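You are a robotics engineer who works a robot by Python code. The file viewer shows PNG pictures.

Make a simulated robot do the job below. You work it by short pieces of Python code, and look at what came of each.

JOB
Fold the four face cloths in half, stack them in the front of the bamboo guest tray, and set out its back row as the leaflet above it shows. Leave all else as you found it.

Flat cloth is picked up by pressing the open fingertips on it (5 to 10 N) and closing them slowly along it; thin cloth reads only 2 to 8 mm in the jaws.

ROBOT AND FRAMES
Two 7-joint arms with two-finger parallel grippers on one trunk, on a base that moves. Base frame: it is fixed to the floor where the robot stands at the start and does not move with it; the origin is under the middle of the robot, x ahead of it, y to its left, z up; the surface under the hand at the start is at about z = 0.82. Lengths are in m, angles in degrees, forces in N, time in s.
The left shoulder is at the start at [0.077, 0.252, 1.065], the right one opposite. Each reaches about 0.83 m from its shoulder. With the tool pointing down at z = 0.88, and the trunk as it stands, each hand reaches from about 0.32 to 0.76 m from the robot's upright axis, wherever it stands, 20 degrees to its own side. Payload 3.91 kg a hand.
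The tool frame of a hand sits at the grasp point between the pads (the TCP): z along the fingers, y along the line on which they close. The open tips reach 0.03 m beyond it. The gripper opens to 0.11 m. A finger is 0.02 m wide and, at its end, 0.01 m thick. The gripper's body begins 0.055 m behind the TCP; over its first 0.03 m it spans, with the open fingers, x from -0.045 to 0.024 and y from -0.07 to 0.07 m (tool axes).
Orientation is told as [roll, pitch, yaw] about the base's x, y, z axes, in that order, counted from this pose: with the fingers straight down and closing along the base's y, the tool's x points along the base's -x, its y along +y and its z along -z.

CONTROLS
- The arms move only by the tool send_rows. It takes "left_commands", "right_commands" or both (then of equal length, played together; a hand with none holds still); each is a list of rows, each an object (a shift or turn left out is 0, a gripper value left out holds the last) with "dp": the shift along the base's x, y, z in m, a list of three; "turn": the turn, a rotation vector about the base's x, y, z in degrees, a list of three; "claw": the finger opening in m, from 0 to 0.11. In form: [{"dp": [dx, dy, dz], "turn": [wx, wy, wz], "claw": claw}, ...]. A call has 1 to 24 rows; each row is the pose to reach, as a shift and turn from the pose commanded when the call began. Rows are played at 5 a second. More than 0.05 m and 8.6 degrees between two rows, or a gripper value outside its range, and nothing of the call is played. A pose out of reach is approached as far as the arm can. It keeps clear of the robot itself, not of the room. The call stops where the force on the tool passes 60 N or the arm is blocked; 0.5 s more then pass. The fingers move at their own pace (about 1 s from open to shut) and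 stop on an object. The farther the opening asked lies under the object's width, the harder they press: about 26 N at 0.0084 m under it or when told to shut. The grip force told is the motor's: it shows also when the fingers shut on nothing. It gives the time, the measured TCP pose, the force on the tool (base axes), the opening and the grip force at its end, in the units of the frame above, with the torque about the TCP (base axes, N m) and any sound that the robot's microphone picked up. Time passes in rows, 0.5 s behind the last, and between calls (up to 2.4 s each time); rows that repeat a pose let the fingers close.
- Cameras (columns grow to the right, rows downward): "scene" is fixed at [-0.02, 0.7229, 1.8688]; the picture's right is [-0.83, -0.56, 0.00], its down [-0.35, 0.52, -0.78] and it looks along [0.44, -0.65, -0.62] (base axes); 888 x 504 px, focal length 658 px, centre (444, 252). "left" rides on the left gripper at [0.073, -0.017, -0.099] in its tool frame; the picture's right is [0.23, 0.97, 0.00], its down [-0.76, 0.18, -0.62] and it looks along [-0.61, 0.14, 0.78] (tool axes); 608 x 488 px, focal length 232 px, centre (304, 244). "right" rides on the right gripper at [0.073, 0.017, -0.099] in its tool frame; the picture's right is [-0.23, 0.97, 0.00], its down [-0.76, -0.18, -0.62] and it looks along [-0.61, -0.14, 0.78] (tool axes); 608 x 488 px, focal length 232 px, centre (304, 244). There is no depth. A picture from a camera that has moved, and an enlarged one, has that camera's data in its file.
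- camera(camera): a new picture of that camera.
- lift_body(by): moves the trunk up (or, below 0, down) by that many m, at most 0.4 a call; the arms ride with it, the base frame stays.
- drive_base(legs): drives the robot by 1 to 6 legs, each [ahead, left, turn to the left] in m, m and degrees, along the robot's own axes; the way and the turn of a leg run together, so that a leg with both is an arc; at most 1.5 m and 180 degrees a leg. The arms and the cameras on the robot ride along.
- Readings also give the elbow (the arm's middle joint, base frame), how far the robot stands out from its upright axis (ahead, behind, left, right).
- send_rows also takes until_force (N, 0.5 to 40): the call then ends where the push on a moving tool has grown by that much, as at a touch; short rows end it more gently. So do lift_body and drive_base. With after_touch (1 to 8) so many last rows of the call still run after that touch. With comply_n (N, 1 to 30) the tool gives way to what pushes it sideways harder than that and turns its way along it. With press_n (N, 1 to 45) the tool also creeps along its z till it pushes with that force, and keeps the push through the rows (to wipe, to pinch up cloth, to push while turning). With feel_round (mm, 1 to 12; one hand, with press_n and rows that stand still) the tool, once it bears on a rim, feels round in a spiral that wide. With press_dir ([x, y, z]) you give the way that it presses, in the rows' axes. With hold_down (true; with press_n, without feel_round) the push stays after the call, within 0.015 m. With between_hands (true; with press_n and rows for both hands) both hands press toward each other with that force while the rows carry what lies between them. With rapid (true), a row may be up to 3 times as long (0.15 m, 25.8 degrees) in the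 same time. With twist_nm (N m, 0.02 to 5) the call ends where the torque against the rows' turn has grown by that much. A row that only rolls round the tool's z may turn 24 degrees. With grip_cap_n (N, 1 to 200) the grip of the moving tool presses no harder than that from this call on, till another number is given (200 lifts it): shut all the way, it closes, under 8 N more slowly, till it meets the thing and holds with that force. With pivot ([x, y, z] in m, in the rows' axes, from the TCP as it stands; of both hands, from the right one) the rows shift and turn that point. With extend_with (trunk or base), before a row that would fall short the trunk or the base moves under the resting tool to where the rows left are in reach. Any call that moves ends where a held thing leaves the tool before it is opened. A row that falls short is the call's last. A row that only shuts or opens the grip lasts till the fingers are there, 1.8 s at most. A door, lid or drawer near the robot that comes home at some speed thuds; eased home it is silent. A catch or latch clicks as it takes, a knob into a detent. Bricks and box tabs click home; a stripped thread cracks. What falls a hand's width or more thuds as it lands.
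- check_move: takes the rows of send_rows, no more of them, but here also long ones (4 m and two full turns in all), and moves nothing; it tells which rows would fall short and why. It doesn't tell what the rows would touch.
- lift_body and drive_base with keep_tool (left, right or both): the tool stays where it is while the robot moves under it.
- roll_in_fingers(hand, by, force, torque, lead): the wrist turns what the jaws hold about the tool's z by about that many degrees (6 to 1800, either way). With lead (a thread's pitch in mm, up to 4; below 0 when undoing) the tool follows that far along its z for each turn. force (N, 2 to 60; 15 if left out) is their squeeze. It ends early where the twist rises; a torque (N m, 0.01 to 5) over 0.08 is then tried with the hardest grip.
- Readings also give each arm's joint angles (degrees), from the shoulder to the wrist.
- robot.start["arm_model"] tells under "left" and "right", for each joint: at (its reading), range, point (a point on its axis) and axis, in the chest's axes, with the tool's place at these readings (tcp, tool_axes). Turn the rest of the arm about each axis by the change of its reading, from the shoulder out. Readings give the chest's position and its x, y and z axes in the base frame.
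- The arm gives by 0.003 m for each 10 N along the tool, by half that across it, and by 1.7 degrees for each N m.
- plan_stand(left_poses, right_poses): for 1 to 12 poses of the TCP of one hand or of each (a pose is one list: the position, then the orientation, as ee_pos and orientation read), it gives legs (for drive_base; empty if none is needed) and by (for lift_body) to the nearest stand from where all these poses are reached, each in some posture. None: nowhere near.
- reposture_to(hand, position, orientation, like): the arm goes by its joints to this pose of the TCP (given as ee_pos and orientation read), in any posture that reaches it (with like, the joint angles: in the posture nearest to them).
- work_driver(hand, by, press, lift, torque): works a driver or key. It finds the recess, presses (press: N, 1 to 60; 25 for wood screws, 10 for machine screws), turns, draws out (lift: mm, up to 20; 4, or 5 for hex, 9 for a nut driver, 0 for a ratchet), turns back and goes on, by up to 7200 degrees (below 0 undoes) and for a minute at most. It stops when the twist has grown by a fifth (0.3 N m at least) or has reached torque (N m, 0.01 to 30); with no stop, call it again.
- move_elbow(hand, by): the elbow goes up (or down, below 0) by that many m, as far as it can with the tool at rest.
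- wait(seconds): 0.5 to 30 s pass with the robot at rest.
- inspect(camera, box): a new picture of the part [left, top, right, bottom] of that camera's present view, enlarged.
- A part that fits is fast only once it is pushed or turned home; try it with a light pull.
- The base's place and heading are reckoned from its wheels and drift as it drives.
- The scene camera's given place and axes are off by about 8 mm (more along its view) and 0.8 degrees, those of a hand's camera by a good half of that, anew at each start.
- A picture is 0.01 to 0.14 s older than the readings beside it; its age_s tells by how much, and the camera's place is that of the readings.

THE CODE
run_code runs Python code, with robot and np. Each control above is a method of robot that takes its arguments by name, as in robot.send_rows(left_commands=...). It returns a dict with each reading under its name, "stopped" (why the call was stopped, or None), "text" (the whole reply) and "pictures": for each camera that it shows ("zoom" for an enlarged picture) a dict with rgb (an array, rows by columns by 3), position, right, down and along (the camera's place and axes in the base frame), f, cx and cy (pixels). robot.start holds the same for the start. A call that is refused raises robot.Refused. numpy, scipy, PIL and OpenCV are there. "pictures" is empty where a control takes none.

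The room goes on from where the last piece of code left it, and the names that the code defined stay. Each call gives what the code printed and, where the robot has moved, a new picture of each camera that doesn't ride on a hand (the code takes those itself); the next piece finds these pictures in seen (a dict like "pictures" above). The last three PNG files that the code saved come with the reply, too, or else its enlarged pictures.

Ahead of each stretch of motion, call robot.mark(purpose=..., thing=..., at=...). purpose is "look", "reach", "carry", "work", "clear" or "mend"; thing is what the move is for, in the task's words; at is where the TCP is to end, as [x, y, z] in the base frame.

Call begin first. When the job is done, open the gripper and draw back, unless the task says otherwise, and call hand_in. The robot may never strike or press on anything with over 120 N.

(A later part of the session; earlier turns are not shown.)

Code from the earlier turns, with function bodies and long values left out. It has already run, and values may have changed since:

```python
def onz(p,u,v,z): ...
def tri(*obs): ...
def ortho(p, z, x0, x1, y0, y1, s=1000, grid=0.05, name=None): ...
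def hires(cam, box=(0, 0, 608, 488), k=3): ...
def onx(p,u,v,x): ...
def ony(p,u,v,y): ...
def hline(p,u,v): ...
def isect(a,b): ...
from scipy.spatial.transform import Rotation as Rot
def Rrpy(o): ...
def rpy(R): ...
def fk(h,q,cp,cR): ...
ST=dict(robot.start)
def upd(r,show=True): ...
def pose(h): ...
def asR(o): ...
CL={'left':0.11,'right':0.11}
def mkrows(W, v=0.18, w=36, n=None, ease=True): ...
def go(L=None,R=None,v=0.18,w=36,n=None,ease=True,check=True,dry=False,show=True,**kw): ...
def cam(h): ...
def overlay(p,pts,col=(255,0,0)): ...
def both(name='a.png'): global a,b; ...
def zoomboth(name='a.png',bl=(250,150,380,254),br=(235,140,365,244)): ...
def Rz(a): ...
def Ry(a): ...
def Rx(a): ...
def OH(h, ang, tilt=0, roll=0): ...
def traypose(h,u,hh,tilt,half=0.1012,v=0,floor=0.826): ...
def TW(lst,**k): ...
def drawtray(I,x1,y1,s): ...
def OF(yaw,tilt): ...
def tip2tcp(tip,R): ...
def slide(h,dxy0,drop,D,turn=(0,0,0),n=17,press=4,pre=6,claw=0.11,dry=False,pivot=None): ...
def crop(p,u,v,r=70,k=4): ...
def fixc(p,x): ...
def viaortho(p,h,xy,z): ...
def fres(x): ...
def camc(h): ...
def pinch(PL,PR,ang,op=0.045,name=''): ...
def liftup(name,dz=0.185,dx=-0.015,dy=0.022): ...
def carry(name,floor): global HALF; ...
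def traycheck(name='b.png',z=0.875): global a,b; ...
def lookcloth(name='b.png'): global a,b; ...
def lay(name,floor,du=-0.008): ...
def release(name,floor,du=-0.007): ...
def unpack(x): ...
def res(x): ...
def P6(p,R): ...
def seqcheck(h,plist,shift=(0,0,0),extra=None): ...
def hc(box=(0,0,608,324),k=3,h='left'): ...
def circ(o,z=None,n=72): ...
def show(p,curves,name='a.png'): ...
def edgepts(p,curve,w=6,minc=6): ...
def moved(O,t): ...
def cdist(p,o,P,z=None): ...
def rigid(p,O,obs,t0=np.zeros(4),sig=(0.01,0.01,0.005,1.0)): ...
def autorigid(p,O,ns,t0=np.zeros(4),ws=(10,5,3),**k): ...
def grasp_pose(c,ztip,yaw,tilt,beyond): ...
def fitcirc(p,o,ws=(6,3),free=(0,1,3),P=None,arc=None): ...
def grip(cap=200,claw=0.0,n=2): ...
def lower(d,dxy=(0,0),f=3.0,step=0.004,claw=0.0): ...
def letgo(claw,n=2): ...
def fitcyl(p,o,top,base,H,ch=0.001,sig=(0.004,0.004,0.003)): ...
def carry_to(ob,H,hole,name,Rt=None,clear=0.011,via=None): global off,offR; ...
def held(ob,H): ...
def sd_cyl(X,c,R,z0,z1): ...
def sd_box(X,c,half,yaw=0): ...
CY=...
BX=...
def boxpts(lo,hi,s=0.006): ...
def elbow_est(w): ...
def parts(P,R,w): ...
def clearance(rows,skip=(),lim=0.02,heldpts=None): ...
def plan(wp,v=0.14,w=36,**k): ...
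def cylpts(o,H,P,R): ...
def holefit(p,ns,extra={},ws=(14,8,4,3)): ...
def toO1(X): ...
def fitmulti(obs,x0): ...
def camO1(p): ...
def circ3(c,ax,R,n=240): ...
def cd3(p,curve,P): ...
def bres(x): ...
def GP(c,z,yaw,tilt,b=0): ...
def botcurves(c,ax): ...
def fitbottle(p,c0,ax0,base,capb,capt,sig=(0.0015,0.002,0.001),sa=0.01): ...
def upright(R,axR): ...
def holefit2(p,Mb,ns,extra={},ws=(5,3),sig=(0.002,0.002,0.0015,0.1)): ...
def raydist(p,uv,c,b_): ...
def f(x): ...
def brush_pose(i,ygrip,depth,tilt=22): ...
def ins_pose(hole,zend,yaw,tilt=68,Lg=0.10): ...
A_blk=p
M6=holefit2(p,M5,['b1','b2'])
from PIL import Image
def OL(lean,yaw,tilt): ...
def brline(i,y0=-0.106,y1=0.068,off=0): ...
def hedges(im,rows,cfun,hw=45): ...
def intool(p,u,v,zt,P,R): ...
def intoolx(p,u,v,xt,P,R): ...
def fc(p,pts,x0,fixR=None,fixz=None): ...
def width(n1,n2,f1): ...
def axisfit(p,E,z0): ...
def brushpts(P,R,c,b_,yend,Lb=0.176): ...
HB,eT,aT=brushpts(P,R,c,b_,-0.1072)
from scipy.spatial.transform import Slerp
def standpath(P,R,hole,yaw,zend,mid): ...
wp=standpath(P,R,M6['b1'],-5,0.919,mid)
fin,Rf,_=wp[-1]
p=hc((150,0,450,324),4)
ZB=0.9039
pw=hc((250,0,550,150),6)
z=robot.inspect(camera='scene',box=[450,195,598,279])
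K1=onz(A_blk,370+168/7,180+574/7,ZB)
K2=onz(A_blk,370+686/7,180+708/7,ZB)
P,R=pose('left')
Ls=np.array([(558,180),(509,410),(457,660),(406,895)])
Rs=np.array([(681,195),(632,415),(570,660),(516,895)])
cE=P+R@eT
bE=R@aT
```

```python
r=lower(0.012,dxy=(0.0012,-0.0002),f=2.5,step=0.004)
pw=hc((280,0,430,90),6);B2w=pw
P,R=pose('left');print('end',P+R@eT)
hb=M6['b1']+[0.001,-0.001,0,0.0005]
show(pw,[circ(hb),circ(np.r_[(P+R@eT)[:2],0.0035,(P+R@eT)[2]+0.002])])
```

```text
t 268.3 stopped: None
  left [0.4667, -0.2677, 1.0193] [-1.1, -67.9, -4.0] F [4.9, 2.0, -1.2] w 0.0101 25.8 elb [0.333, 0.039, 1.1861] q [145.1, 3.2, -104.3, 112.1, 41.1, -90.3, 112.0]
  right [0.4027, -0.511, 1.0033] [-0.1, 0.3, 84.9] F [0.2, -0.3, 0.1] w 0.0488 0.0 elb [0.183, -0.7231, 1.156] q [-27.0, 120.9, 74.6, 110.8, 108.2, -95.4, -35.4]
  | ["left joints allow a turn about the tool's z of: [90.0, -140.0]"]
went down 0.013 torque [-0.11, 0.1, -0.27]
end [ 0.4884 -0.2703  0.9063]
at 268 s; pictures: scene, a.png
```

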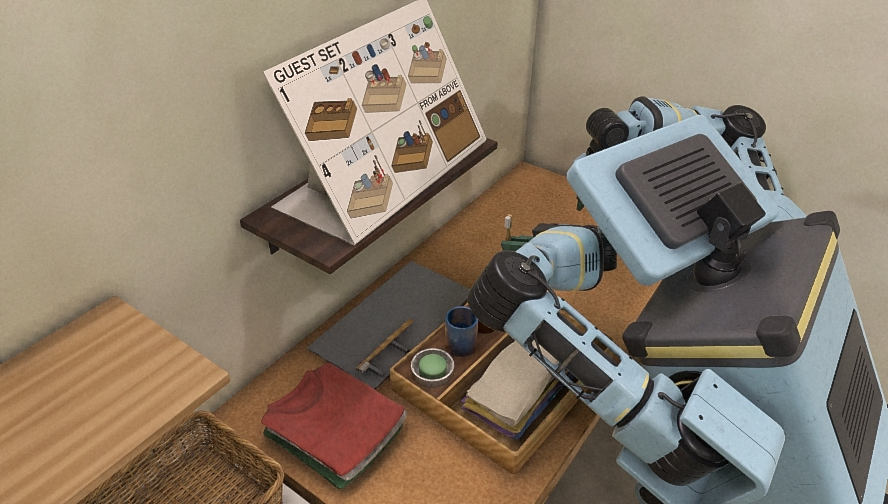

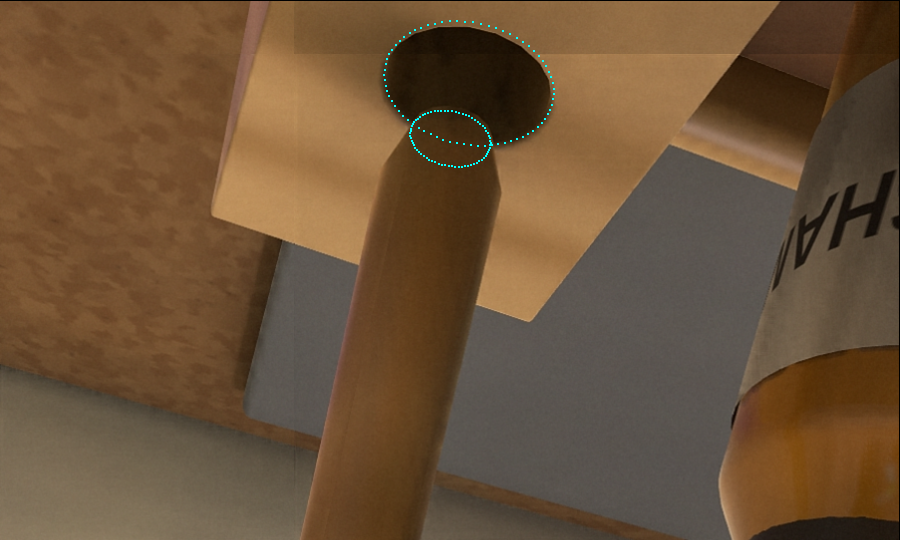

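```python
r=lower(0.050,dxy=(0.0004,0.0003),f=2.5,step=0.005)
P,R=pose('left');print('end',P+R@eT+[0,0,0.002])
pw=hc((200,0,500,300),3)
show(pw,[circ(hb),P+np.array([eT+aT*s for s in np.linspace(0,0.17,35)])@R.T])
```

```text
t 271.0 stopped: stopped in row 10 (left hand): the force on the tool changed by as much as was asked; the commanded pose now lies on the row's line, as far along as the tool got
  left [0.4672, -0.2669, 0.9754] [-1.1, -67.9, -4.0] F [4.8, 1.5, -0.8] w 0.0101 25.6 elb [0.342, 0.0312, 1.162] q [141.1, 1.9, -108.6, 112.3, 36.2, -90.6, 115.8]
  right [0.4025, -0.511, 1.0034] [-0.1, 0.3, 84.9] F [-0.2, 0.1, 0.1] w 0.0488 0.0 elb [0.183, -0.7231, 1.156] q [-27.0, 120.9, 74.6, 110.8, 108.3, -95.4, -35.4]
  | ["left joints allow a turn about the tool's z of: [100.0, -140.0]", "stopped in row 10 (left hand): the force on the tool changed by as much as was asked; the commanded pose now lies on the row's line, as far along as the tool got"]
went down 0.0439 torque [-0.1, 0.1, -0.21]
end [ 0.4889 -0.2695  0.8644]
at 271 s; pictures: scene, a.png
```

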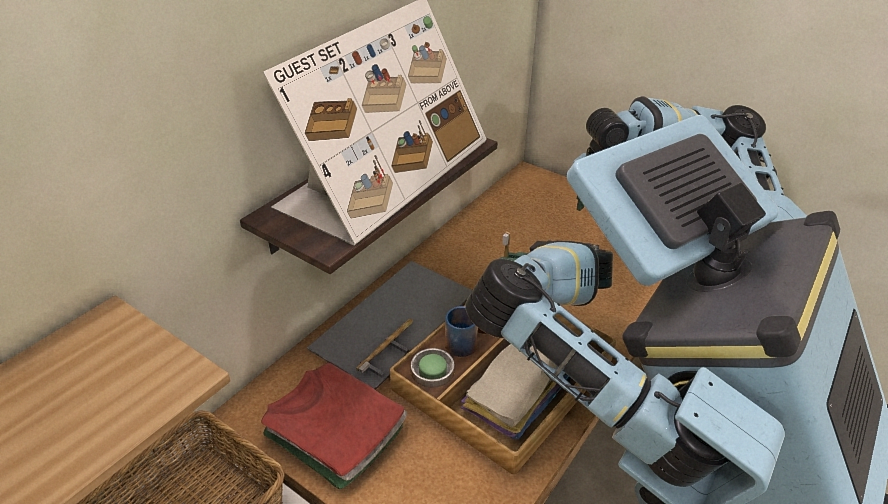

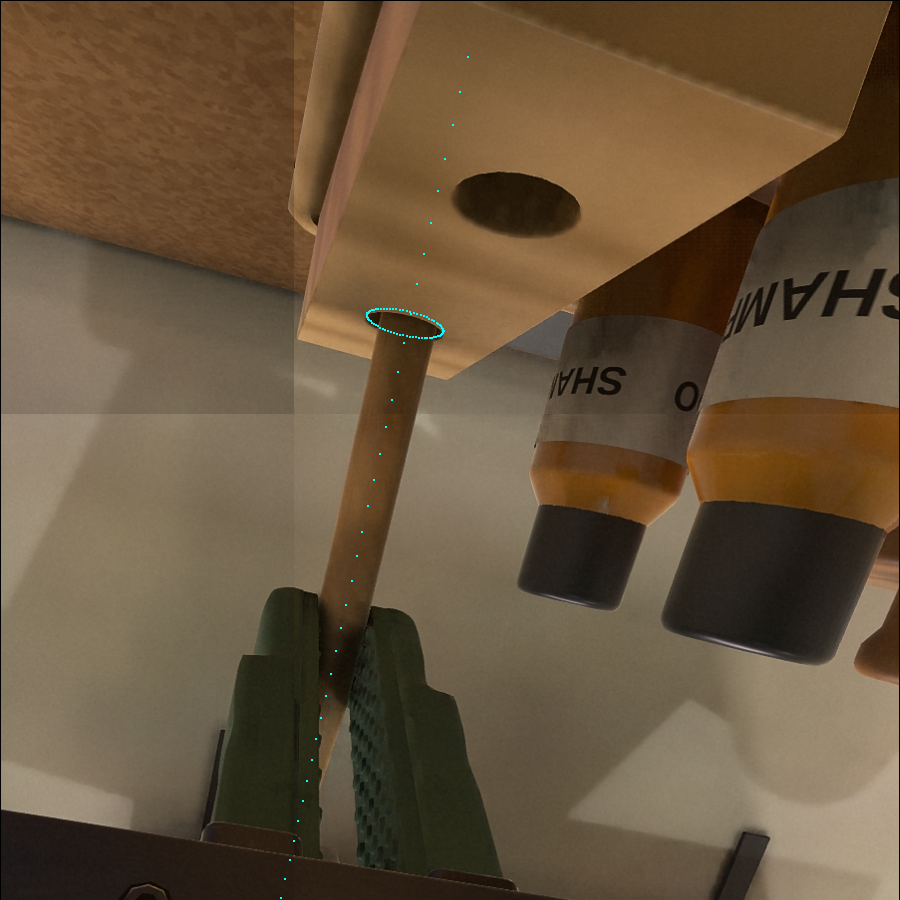

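```python
CY['tb1']=((0.4885,-0.2695),0.018,0.905,1.042)
BX['br2']=((0.633,-0.02,0.8442),(0.006,0.09,0.006),-2.6)
g2,Rg2,c2,b2_=brush_pose(1,-0.0075,0.0055);pre2=g2+[0,0,0.034];print(g2,rpy(Rg2))
P,R=pose('left')
sl=Slerp([0,1],Rot.from_matrix([R,Rg2]));S_=lambda f:sl(f).as_matrix()
wp=[(P-0.036*R[:,2]+[0,0,0.004],R,0.032),(np.array([0.43,-0.20,1.02]),S_(0.16),0.032),(np.array([0.475,-0.06,1.018]),S_(0.42),0.03),(np.array([0.555,0.005,0.968]),S_(0.68),0.028),(np.array([0.615,0.006,0.926]),S_(0.88),0.026),(pre2,Rg2,0.026)]
CLs=CL['left'];CL['left']=0.032
try:
    rows=go(L=wp,v=0.18,dry=True);clearance(rows['left_commands'],lim=0.035)
    D=np.array([x['dp'] for x in rows['left_commands']]);T=Rot.from_rotvec([x['turn'] for x in rows['left_commands']],degrees=True)
    print(np.linalg.norm(np.diff(D,axis=0),axis=1).round(3));print(np.degrees((T[1:]*T[:-1].inv()).magnitude()).round(1))
except Exception as e: print(e)
CL['left']=CLs
```

```text
[0.6335 0.0037 0.8665] [ 0.     22.     87.4006]
CHECK 21 every row is in reach
close: [(('fing', 'tb1'), -0.0023, 1), (('wrist', 'shelf'), -0.0001, 17), (('fing', 'bot1'), 0.0123, 1), (('fing', 'br2'), 0.0198, 21), (('wrist', 'brk1'), 0.0213, 21), (('fing', 'bot2'), 0.0233, 1), (('fing', 'tum'), 0.0268, 10), (('fing', 'tray'), 0.0322, 17)]
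[0.022 0.019 0.028 0.027 0.029 0.034 0.035 0.031 0.024 0.025 0.027 0.026 0.023 0.021 0.021 0.021 0.018 0.015 0.011 0.005]
[0.  4.2 8.3 7.8 6.6 6.6 6.6 6.6 6.6 6.6 6.6 6.6 6.6 6.6 6.6 6.6 6.6 6.6 5.3 2.7]
at 271 s; pictures: scene
```

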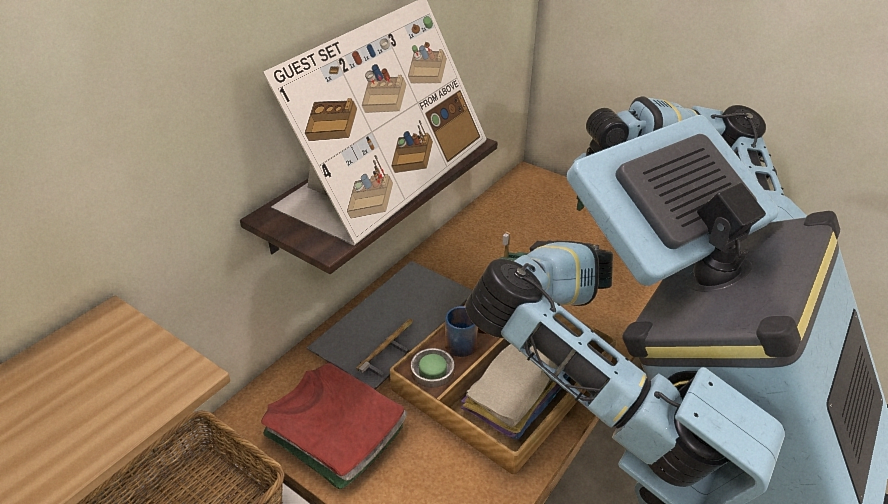

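```python
wp=[(P-0.04*R[:,2]+[0,0,0.004],R,0.032),(np.array([0.425,-0.20,1.02]),S_(0.15),0.032),(np.array([0.475,-0.055,1.014]),S_(0.39),0.03),(np.array([0.565,0.003,0.953]),S_(0.62),0.028),(np.array([0.622,0.004,0.916]),S_(0.84),0.026),(pre2,Rg2,0.026)]
CL['left']=0.032
try:
    rows=go(L=wp,v=0.17,dry=True);clearance(rows['left_commands'],lim=0.035)
    D=np.array([x['dp'] for x in rows['left_commands']]);T=Rot.from_rotvec([x['turn'] for x in rows['left_commands']],degrees=True)
    print(np.linalg.norm(np.diff(D,axis=0),axis=1).round(3));print(np.degrees((T[1:]*T[:-1].inv()).magnitude()).round(1))
    for i in range(8):
        pp=parts(P+D[i],T[i].as_matrix()@R,0.032);print(i,(P+D[i]).round(3),min((sd_cyl(X,*CY['tb1']).min()-rad) for X,rad in pp.values()).round(4))
except Exception as e: print(e)
CL['left']=CLs
```

```text
CHECK 22 every row is in reach
close: [(('fing', 'tb1'), -0.0023, 1), (('fing', 'bot1'), 0.012, 1), (('wrist', 'shelf'), 0.0133, 17), (('fing', 'br2'), 0.0198, 22), (('wrist', 'brk1'), 0.0213, 22), (('fing', 'bot2'), 0.0231, 1), (('fing', 'tray'), 0.0247, 16), (('fing', 'tum'), 0.0247, 10), (('fing', 'dish'), 0.0291, 14)]
[0.024 0.017 0.028 0.028 0.029 0.034 0.035 0.032 0.026 0.028 0.033 0.033 0.027 0.02  0.019 0.017 0.013 0.009 0.007 0.004 0.002]
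[0.  2.9 7.9 7.7 6.  5.8 5.7 5.8 6.  6.4 6.6 6.6 6.6 6.5 6.5 6.5 6.5 6.5 6.5 5.2 2.6]
0 [ 0.453 -0.267  0.982] -0.0016
1 [ 0.431 -0.264  0.993] 0.0121
2 [ 0.427 -0.252  1.005] 0.0125
3 [ 0.426 -0.226  1.016] 0.0175
4 [ 0.425 -0.198  1.02 ] 0.0383
5 [ 0.428 -0.169  1.02 ] 0.0624
6 [ 0.437 -0.137  1.019] 0.0871
7 [ 0.449 -0.104  1.018] 0.0978
at 271 s; pictures: scene
```

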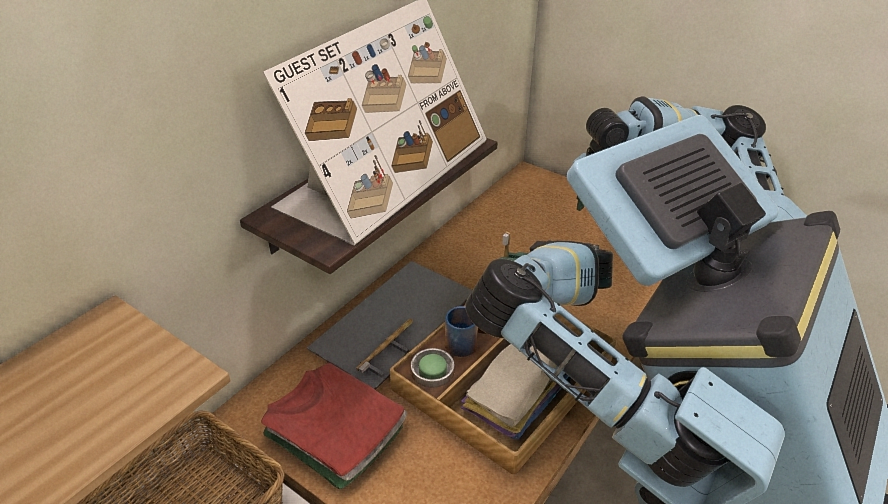

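```python
robot.mark(purpose='clear',thing='first toothbrush',at=[float(x) for x in wp[0][0]])
letgo(0.032,1)
pw=hc((200,0,500,300),3);show(pw,[])
P,R=pose('left')
wp[3]=(np.array([0.568,0.003,0.948]),S_(0.61),0.028);wp[4]=(np.array([0.622,0.004,0.910]),S_(0.84),0.026)
plan(wp,v=0.17,lim=0.03);print(ST['left_width'])
```

```text
CHECK 22 every row is in reach
close: [(('fing', 'tb1'), -0.0023, 1), (('fing', 'bot1'), 0.012, 1), (('wrist', 'shelf'), 0.0197, 17), (('fing', 'br2'), 0.0198, 22), (('fing', 'tray'), 0.021, 15), (('wrist', 'brk1'), 0.0213, 22), (('fing', 'bot2'), 0.0231, 1), (('fing', 'tum'), 0.0244, 11), (('fing', 'dish'), 0.0282, 14)]
0.032
at 272 s; pictures: scene, a.png
```

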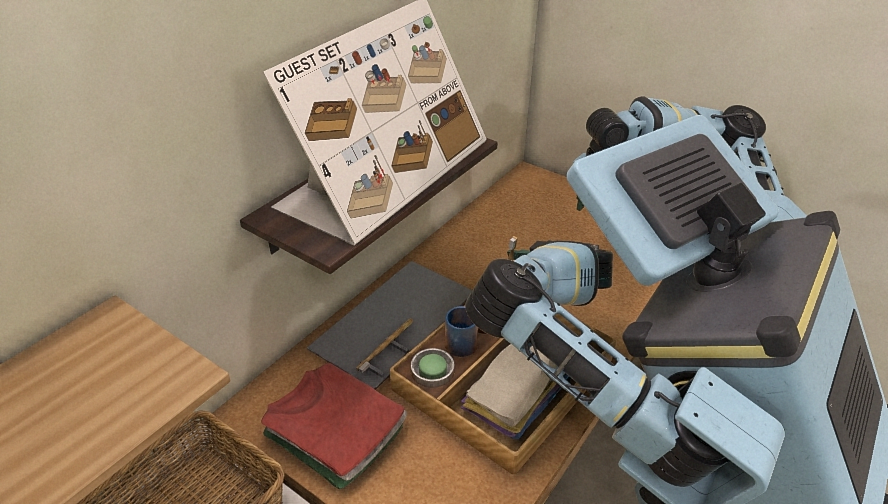

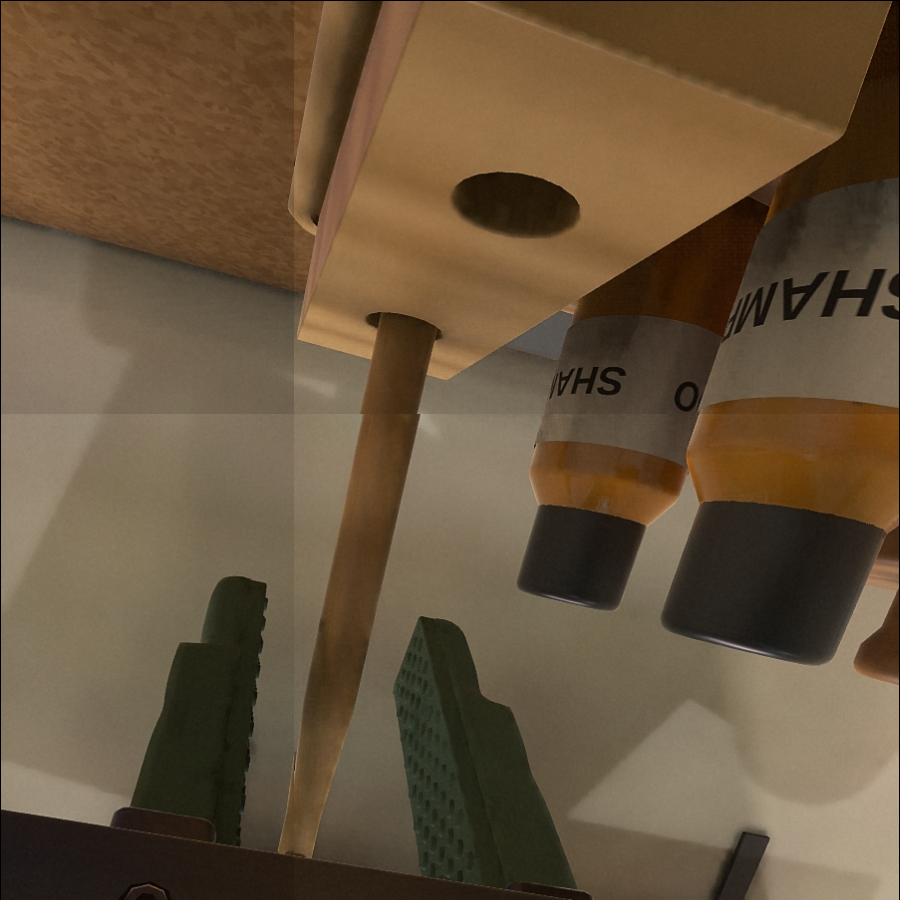

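```python
z=robot.inspect(camera='scene',box=[450,195,598,279])
Image.fromarray(z['pictures']['zoom']['rgb']).save('c.png')
pw=hc((200,0,500,300),3);show(pw,[])
CY['tb1']=((0.477,-0.2695),0.02,0.905,1.042)
wp[0]=(P-0.05*R[:,2]+[0,0,0.0],R,0.032);wp[1]=(np.array([0.416,-0.195,1.018]),S_(0.14),0.032);wp[2]=(np.array([0.472,-0.052,1.014]),S_(0.38),0.03)
rows=go(L=wp,v=0.17,dry=True);clearance(rows['left_commands'],lim=0.03)
D=np.array([x['dp'] for x in rows['left_commands']]);T=Rot.from_rotvec([x['turn'] for x in rows['left_commands']],degrees=True)
for i in range(8):
    pp=parts(P+D[i],T[i].as_matrix()@R,0.032);print(i,(P+D[i]).round(3),min((sd_cyl(X,*CY['tb1']).min()-rad) for X,rad in pp.values()).round(4))
```

```text
CHECK 21 every row is in reach
close: [(('fing', 'tb1'), -0.0052, 1), (('fing', 'bot1'), 0.0118, 1), (('fing', 'br2'), 0.0198, 21), (('wrist', 'shelf'), 0.02, 16), (('fing', 'tray'), 0.0208, 15), (('wrist', 'brk1'), 0.0213, 21), (('fing', 'bot2'), 0.0219, 1), (('fing', 'tum'), 0.0257, 10), (('fing', 'dish'), 0.0276, 13)]
0 [ 0.451 -0.267  0.981] -0.0046
1 [ 0.425 -0.264  0.99 ] 0.0057
2 [ 0.419 -0.252  1.003] 0.008
3 [ 0.416 -0.22   1.014] 0.0169
4 [ 0.416 -0.188  1.018] 0.0442
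5 [ 0.422 -0.155  1.018] 0.0709
6 [ 0.433 -0.121  1.017] 0.0893
7 [ 0.448 -0.088  1.016] 0.1024
at 272 s; pictures: scene, c.png, a.png
```

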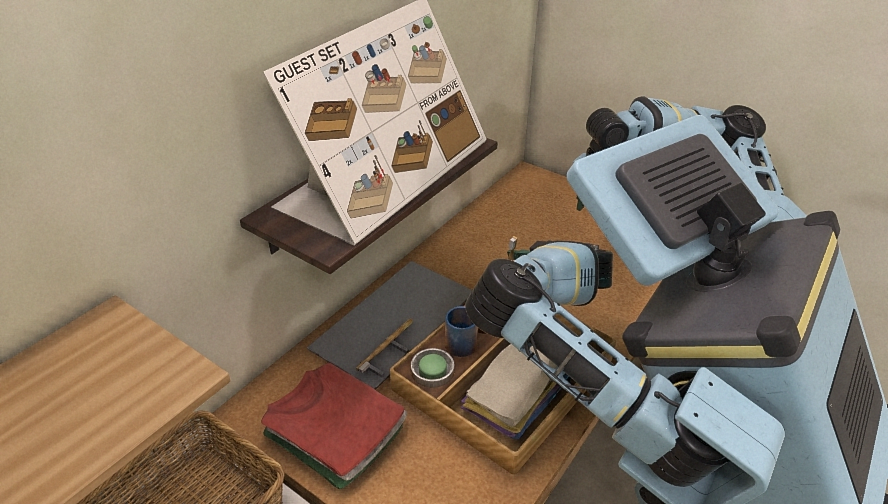

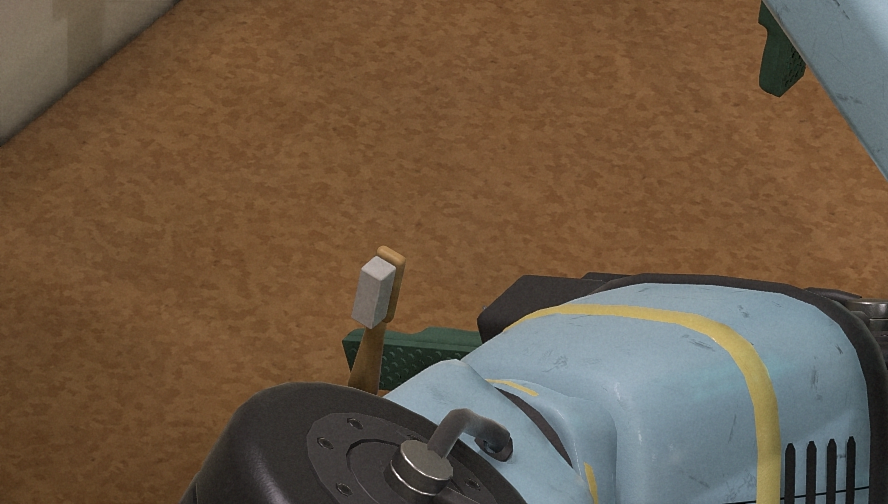

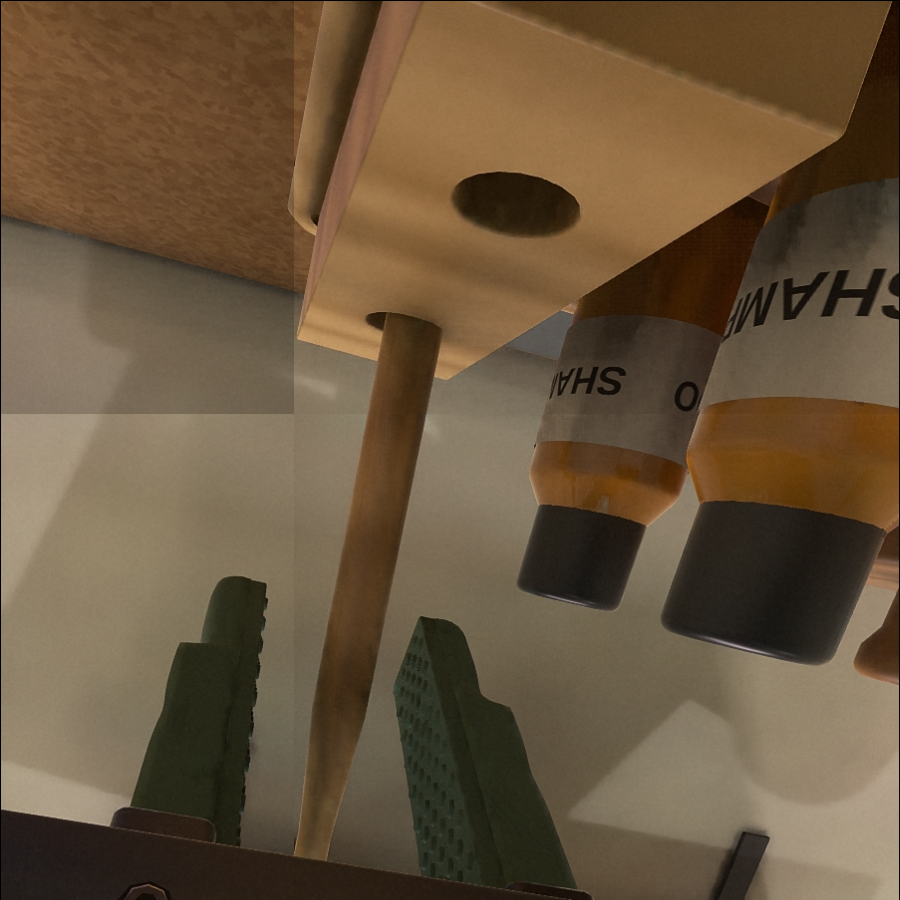

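```python
robot.mark(purpose='reach',thing='second toothbrush',at=[float(x) for x in g2])
r=go(L=wp,v=0.17)
p=hc((150,0,450,324),4);A_br4=p
show(p,[brline(1)])
```

```text
t 276.4 stopped: None
  left [0.633, 0.0036, 0.9007] [0.1, 22.1, 87.1] F [0.5, -0.7, 0.5] w 0.0259 0.0 elb [0.3398, 0.1578, 1.054] q [119.4, 24.2, -79.2, 45.0, 102.3, -88.1, 108.8]
  right [0.4026, -0.511, 1.0034] [-0.1, 0.3, 84.9] F [-0.2, -0.3, 0.0] w 0.0488 0.0 elb [0.183, -0.7239, 1.157] q [-27.1, 120.9, 74.5, 110.9, 108.2, -95.2, -35.4]
  | ["left joints allow a turn about the tool's z of: [280.0, -60.0]"]
at 276 s; pictures: scene, a.png
```

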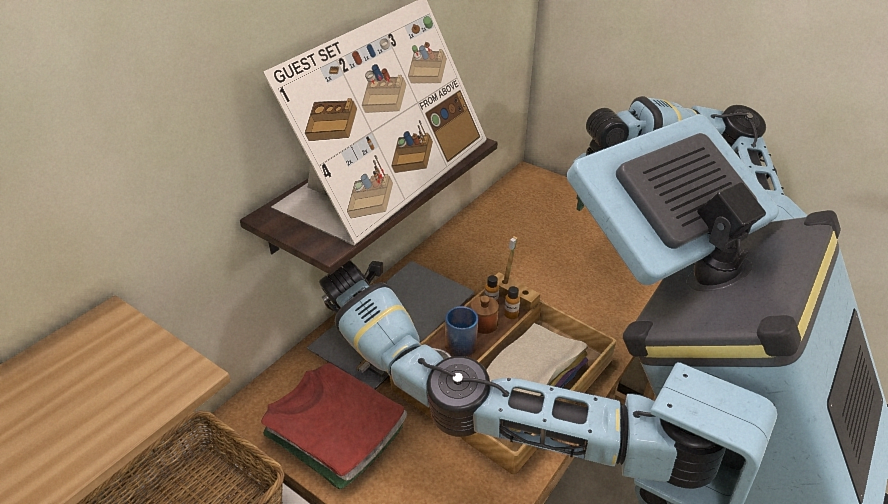

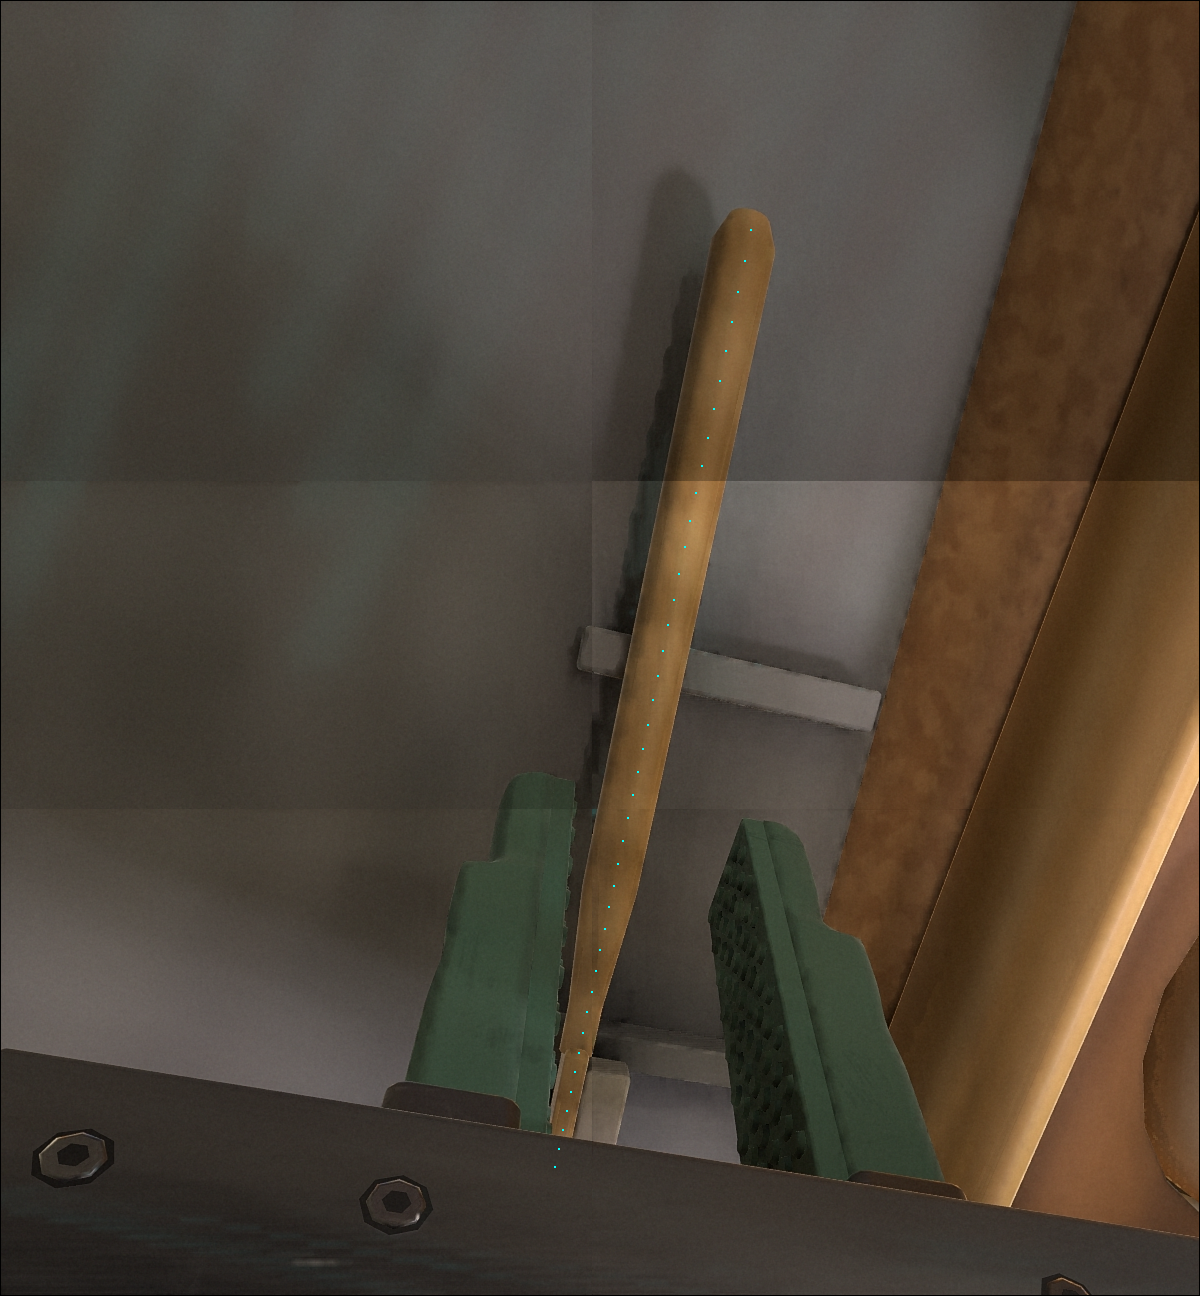

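```python
r=go(L=[(g2+[0,0,0.017],Rg2,0.026),(g2,Rg2,0.026)],n=6,ease=False,until_force=4)
assert r['stopped'] is None
r=grip(25,n=1)
p=hc((150,0,450,324),4);A_br5=p
P,R=pose('left')
HB,eT,aT=brushpts(P,R,c2,b2_,-0.1088);print(eT,aT)
show(p,[P+np.array([eT+aT*s for s in np.linspace(0,0.17,35)])@R.T])
hb2=M6['b2']+[0.0012,-0.0007,0,0.0005]
mid=[(0,P[0],P[1],P[2]+0.02),(0.25,0.628,-0.005,0.917),(0.5,0.588,-0.03,0.975),(0.74,0.51,-0.10,1.05),(0.95,0.43,-0.205,1.088),(1.0,0.414,-0.258,1.068)]
wp=standpath(P,R,hb2,-5,0.912,mid);print(wp[-1][0])
try:
    rows=go(L=wp,v=0.17,dry=True);clearance(rows['left_commands'],skip=('br2',),heldpts=HB,lim=0.03)
except Exception as e: print(e)
fin,Rf,_=wp[-1]
print(seqcheck('left',[P6(a,b) for a,b,_ in wp]+[P6(fin-[0,0,0.05],Rf),P6(fin-[0,0,0.05]-0.045*Rf[:,2],Rf)]))
```

```text
t 278.2 stopped: None
  left [0.6342, 0.0039, 0.8663] [0.0, 22.1, 87.5] F [0.1, -0.5, 0.3] w 0.0259 0.0 elb [0.34, 0.157, 1.036] q [116.1, 23.9, -79.0, 44.5, 101.0, -85.2, 107.8]
  right [0.4026, -0.511, 1.0033] [-0.1, 0.3, 84.9] F [-0.4, -0.4, 0.1] w 0.0488 0.0 elb [0.183, -0.7239, 1.157] q [-27.1, 120.9, 74.5, 110.9, 108.2, -95.2, -35.4]
  | ["left joints allow a turn about the tool's z of: [280.0, -60.0]"]
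t 278.7 stopped: None
  left [0.6342, 0.0041, 0.8663] [0.0, 22.1, 87.5] F [0.3, -0.5, 0.6] w 0.0101 25.8 elb [0.34, 0.157, 1.036] q [116.1, 23.9, -79.0, 44.5, 101.0, -85.2, 107.8]
  right [0.4026, -0.511, 1.0034] [-0.1, 0.3, 84.9] F [-0.3, -0.4, 0.0] w 0.0488 0.0 elb [0.183, -0.7239, 1.157] q [-27.1, 120.9, 74.5, 110.9, 108.2, -95.2, -35.4]
  | ["left joints allow a turn about the tool's z of: [280.0, -60.0]"]
[0.0964 0.0008 0.063 ] [-0.9265 -0.0017 -0.3762]
[ 0.413  -0.2625  1.025 ]
('too long', 25)
every row is in reach
at 279 s; pictures: scene, a.png
```

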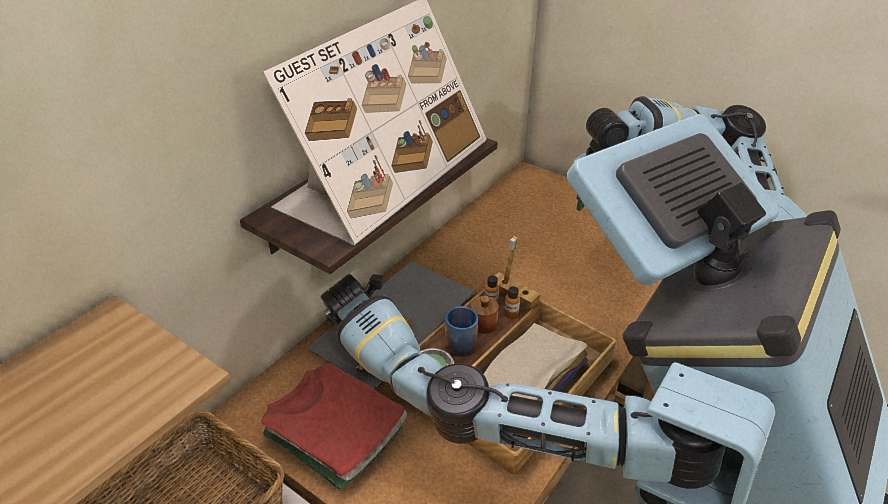

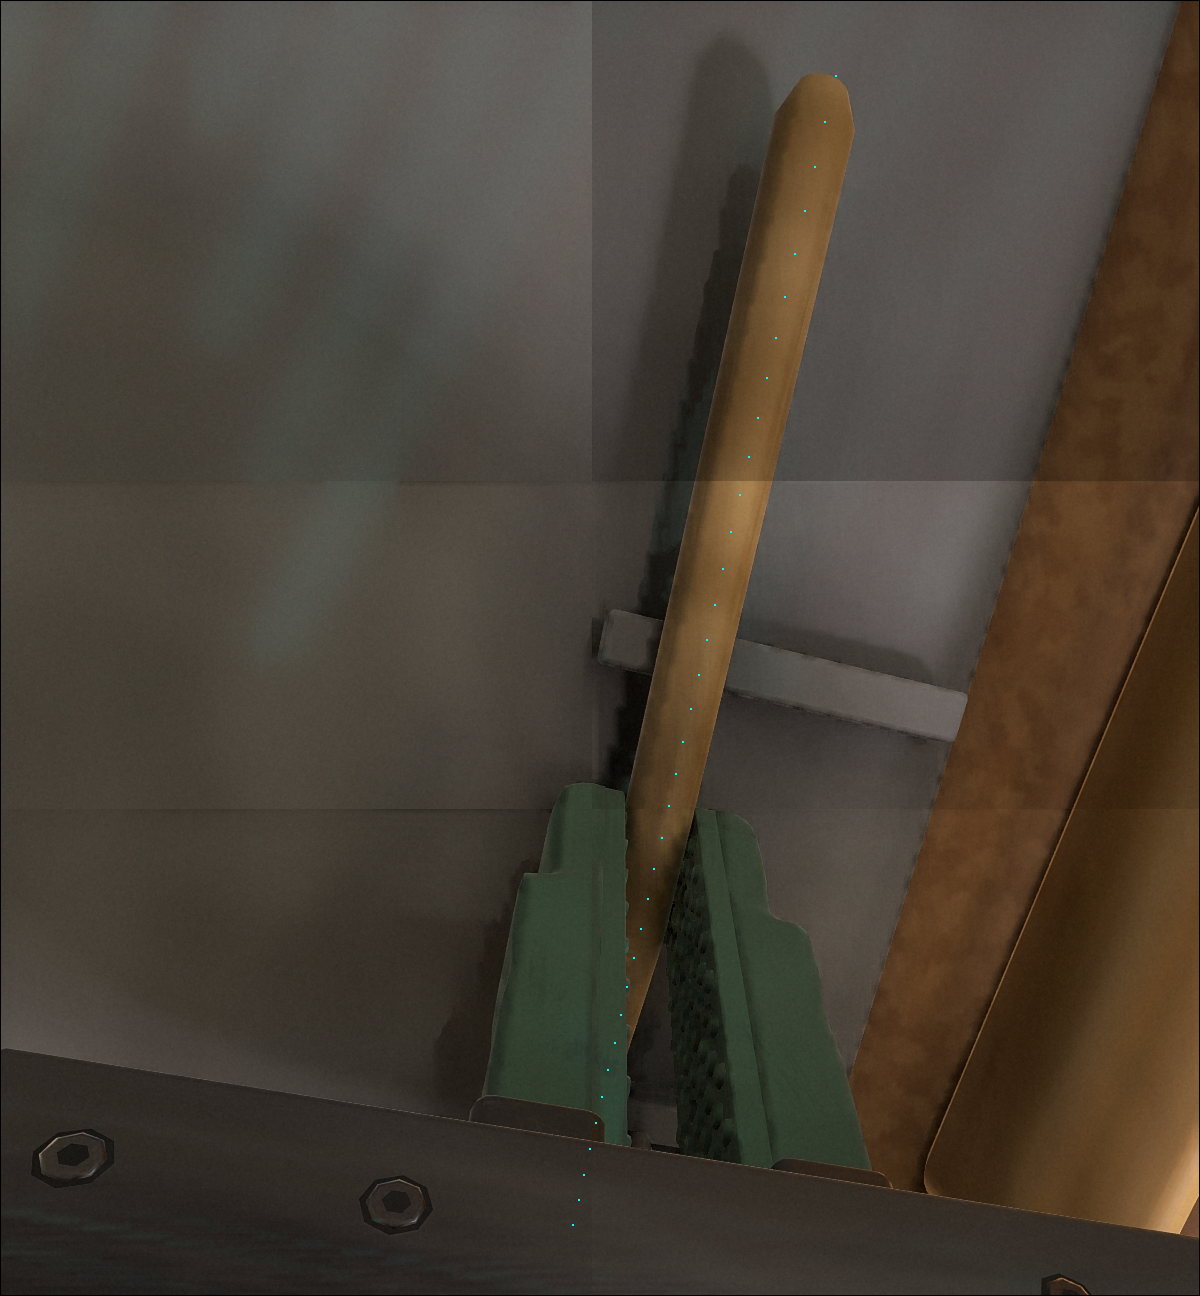

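```python
eT=np.array([0.0963,0.0,0.0628]);aT=np.array([-0.9285,0.0022,-0.3714])
mid=[(0.01,P[0],P[1],P[2]+0.018),(0.25,0.628,-0.005,0.917),(0.5,0.588,-0.028,0.978),(0.74,0.51,-0.095,1.058),(0.95,0.428,-0.205,1.09),(1.0,0.413,-0.259,1.068)]
wp=standpath(P,R,hb2,-5,0.914,mid);print(wp[-1][0])
for v in(0.2,0.23,0.26):
  try:
    rows=go(L=wp,v=v,dry=True);clearance(rows['left_commands'],skip=('br2',),heldpts=HB,lim=0.03)
    D=np.array([x['dp'] for x in rows['left_commands']]);T=Rot.from_rotvec([x['turn'] for x in rows['left_commands']],degrees=True)
    print(v,np.linalg.norm(np.diff(D,axis=0),axis=1).round(3));print(np.degrees((T[1:]*T[:-1].inv()).magnitude()).round(1));vv=v;break
  except Exception as e: print(v,e)
for i in range(10,len(D)): print(i+1,(P+D[i]).round(3),(P+D[i]+T[i].as_matrix()@R@eT).round(3))
```

```text
[ 0.4132 -0.2617  1.0268]
CHECK 21 every row is in reach
close: [(('held', 'block'), 0.0031, 21), (('held', 'knob'), 0.0065, 16), (('held', 'tray'), 0.0087, 10), (('held', 'tum'), 0.0106, 14), (('wrist', 'shelf'), 0.0118, 7), (('fing', 'tb1'), 0.0128, 21), (('fing', 'table'), 0.013, 1), (('held', 'table'), 0.0181, 1), (('held', 'lid'), 0.0182, 14), (('held', 'tb1'), 0.0182, 21), (('held', 'bot2'), 0.0187, 19), (('held', 'jar'), 0.0239, 14), (('wrist', 'brk1'), 0.0246, 1), (('body', 'tray'), 0.0285, 1)]
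0.2 [0.011 0.008 0.006 0.007 0.011 0.015 0.018 0.02  0.022 0.028 0.033 0.034 0.033 0.037 0.041 0.041 0.039 0.041 0.026 0.019]
[3.6 6.7 8.  8.  7.1 7.  7.  7.  7.  7.  7.  7.  7.  7.5 7.6 6.8 5.4 3.9 0.1 0. ]
11 [ 0.569 -0.042  1.002] [ 0.546 -0.099  0.905]
12 [ 0.55  -0.057  1.023] [ 0.53  -0.106  0.921]
13 [ 0.53  -0.076  1.044] [ 0.514 -0.117  0.937]
14 [ 0.509 -0.096  1.059] [ 0.499 -0.129  0.949]
15 [ 0.485 -0.122  1.071] [ 0.482 -0.146  0.959]
16 [ 0.46  -0.152  1.082] [ 0.464 -0.169  0.968]
17 [ 0.437 -0.185  1.089] [ 0.449 -0.196  0.975]
18 [ 0.423 -0.221  1.088] [ 0.44  -0.227  0.974]
19 [ 0.413 -0.258  1.071] [ 0.435 -0.26   0.958]
20 [ 0.413 -0.261  1.046] [ 0.435 -0.263  0.933]
21 [ 0.413 -0.262  1.027] [ 0.435 -0.264  0.914]
at 279 s; pictures: scene
```

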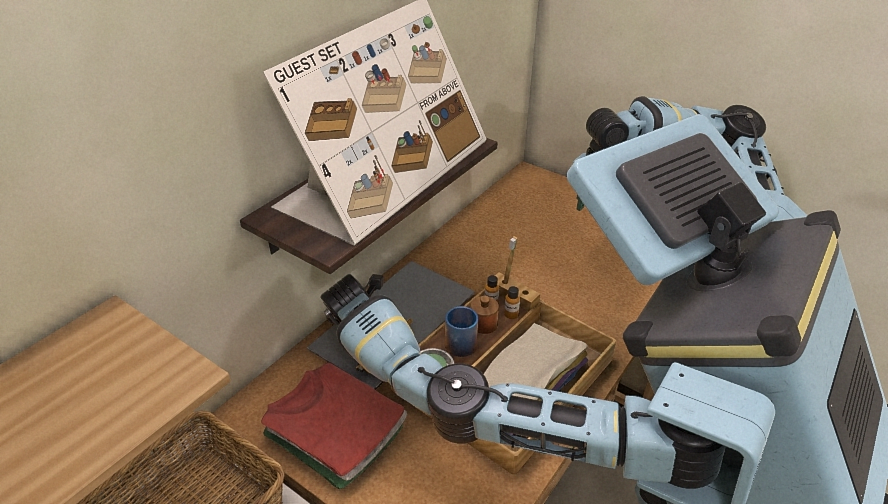

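```python
Rf=OF(-5,68);sl=Slerp([0,1],Rot.from_matrix([R,Rf]));fin=np.r_[hb2[:2],0.9145]-Rf@eT
def mk(mid): return [(np.array(m[2:]),Ry(-m[1])@sl(m[0]).as_matrix(),0.0) for m in mid]+[(fin,Rf,0.0)]
V=[[(0.0,1,P[0],P[1],P[2]+0.02),(0.08,16,0.628,0.002,0.922),(0.24,26,0.588,-0.012,0.985),(0.52,20,0.51,-0.075,1.062),(0.92,3,0.426,-0.2,1.095),(1.0,0,0.413,-0.259,1.07)],
   [(0.0,1,P[0],P[1],P[2]+0.02),(0.12,14,0.628,0.002,0.918),(0.32,22,0.586,-0.012,0.985),(0.6,14,0.505,-0.075,1.068),(0.93,2,0.424,-0.2,1.096),(1.0,0,0.413,-0.259,1.07)]]
for m in V:
  wp=mk(m)
  try:
    rows=go(L=wp,v=0.185,dry=True);clearance(rows['left_commands'],skip=('br2',),heldpts=HB,lim=0.032)
    D=np.array([x['dp'] for x in rows['left_commands']]);T=Rot.from_rotvec([x['turn'] for x in rows['left_commands']],degrees=True)
    print(np.linalg.norm(np.diff(D,axis=0),axis=1).round(3));print(np.degrees((T[1:]*T[:-1].inv()).magnitude()).round(1))
  except Exception as e: print(e)
```

```text
CHECK 23 every row is in reach
close: [(('held', 'block'), 0.0036, 23), (('fing', 'table'), 0.0124, 1), (('fing', 'tb1'), 0.0128, 23), (('held', 'knob'), 0.0175, 16), (('held', 'table'), 0.018, 1), (('held', 'tb1'), 0.0182, 23), (('held', 'bot2'), 0.0216, 21), (('wrist', 'brk1'), 0.0258, 1), (('body', 'tray'), 0.0276, 1), (('wrist', 'shelf'), 0.028, 6), (('held', 'tray'), 0.0296, 23)]
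[0.014 0.01  0.009 0.012 0.017 0.02  0.022 0.022 0.027 0.03  0.03  0.027 0.025 0.026 0.026 0.026 0.027 0.027 0.038 0.032 0.025 0.017]
[2.8 6.8 8.2 7.1 6.9 7.  6.8 6.3 6.6 7.  7.  6.8 6.8 7.2 7.4 7.2 6.6 5.7 5.6 3.1 0.  0. ]
CHECK 23 every row is in reach
close: [(('held', 'block'), 0.0036, 23), (('fing', 'table'), 0.0124, 1), (('fing', 'tb1'), 0.0128, 23), (('held', 'knob'), 0.0175, 16), (('held', 'table'), 0.018, 1), (('held', 'tb1'), 0.0182, 23), (('held', 'tum'), 0.0196, 14), (('held', 'bot2'), 0.0219, 21), (('wrist', 'brk1'), 0.0258, 1), (('body', 'tray'), 0.0276, 1), (('held', 'tray'), 0.0296, 23), (('wrist', 'shelf'), 0.0306, 6)]
[0.013 0.009 0.006 0.008 0.013 0.017 0.019 0.021 0.022 0.029 0.033 0.033 0.029 0.028 0.03  0.031 0.031 0.03  0.038 0.031 0.025 0.016]
[2.6 6.4 8.1 7.7 6.7 6.9 6.9 6.6 6.3 6.6 6.8 6.9 6.7 7.  7.3 7.2 6.6 5.5 5.1 2.6 0.  0. ]
at 279 s; pictures: scene
```

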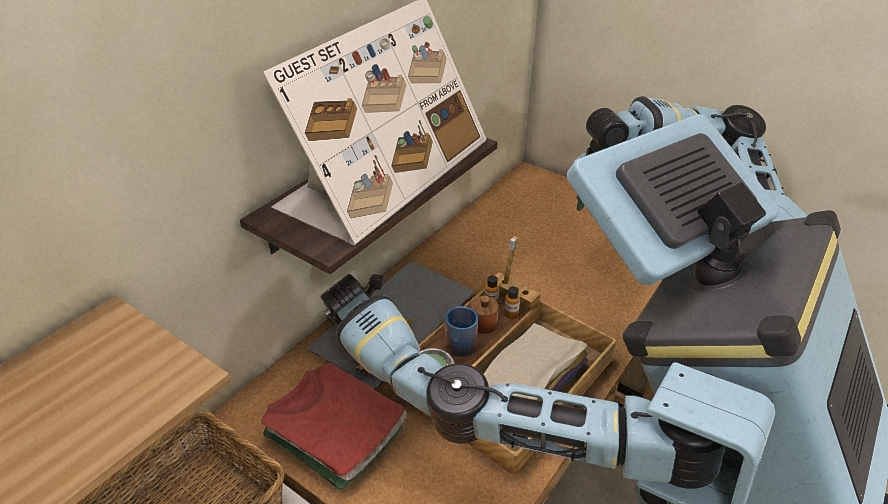

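```python
wp=mk(V[0])
robot.mark(purpose='carry',thing='second toothbrush',at=[float(x) for x in fin-[0,0,0.052]])
r=go(L=wp,v=0.185)
BX.pop('br2',None)
pw=hc((250,0,550,150),4);B3w=pw
P,R=pose('left');print('end',P+R@eT+[0,0,0.002],R@aT)
show(pw,[circ(hb2),circ(hb),circ(np.r_[(P+R@eT)[:2],0.0035,(P+R@eT)[2]+0.002]),P+np.array([eT+aT*s for s in np.linspace(0,0.17,35)])@R.T])
```

```text
t 283.7 stopped: None
  left [0.4134, -0.2624, 1.0274] [-0.6, -68.3, -4.8] F [4.8, 1.7, -0.8] w 0.0101 25.7 elb [0.325, 0.0298, 1.2039] q [148.3, 1.8, -102.2, 120.6, 45.1, -97.2, 117.5]
  right [0.4027, -0.511, 1.0033] [-0.1, 0.3, 84.9] F [0.0, -0.3, 0.2] w 0.0488 0.0 elb [0.183, -0.7231, 1.157] q [-27.0, 120.9, 74.6, 110.8, 108.2, -95.3, -35.4]
  | ["left joints allow a turn about the tool's z of: [60.0, -80.0]"]
end [ 0.436  -0.265   0.9167] [-0.0012  0.0062  1.    ]
at 284 s; pictures: scene, a.png
```

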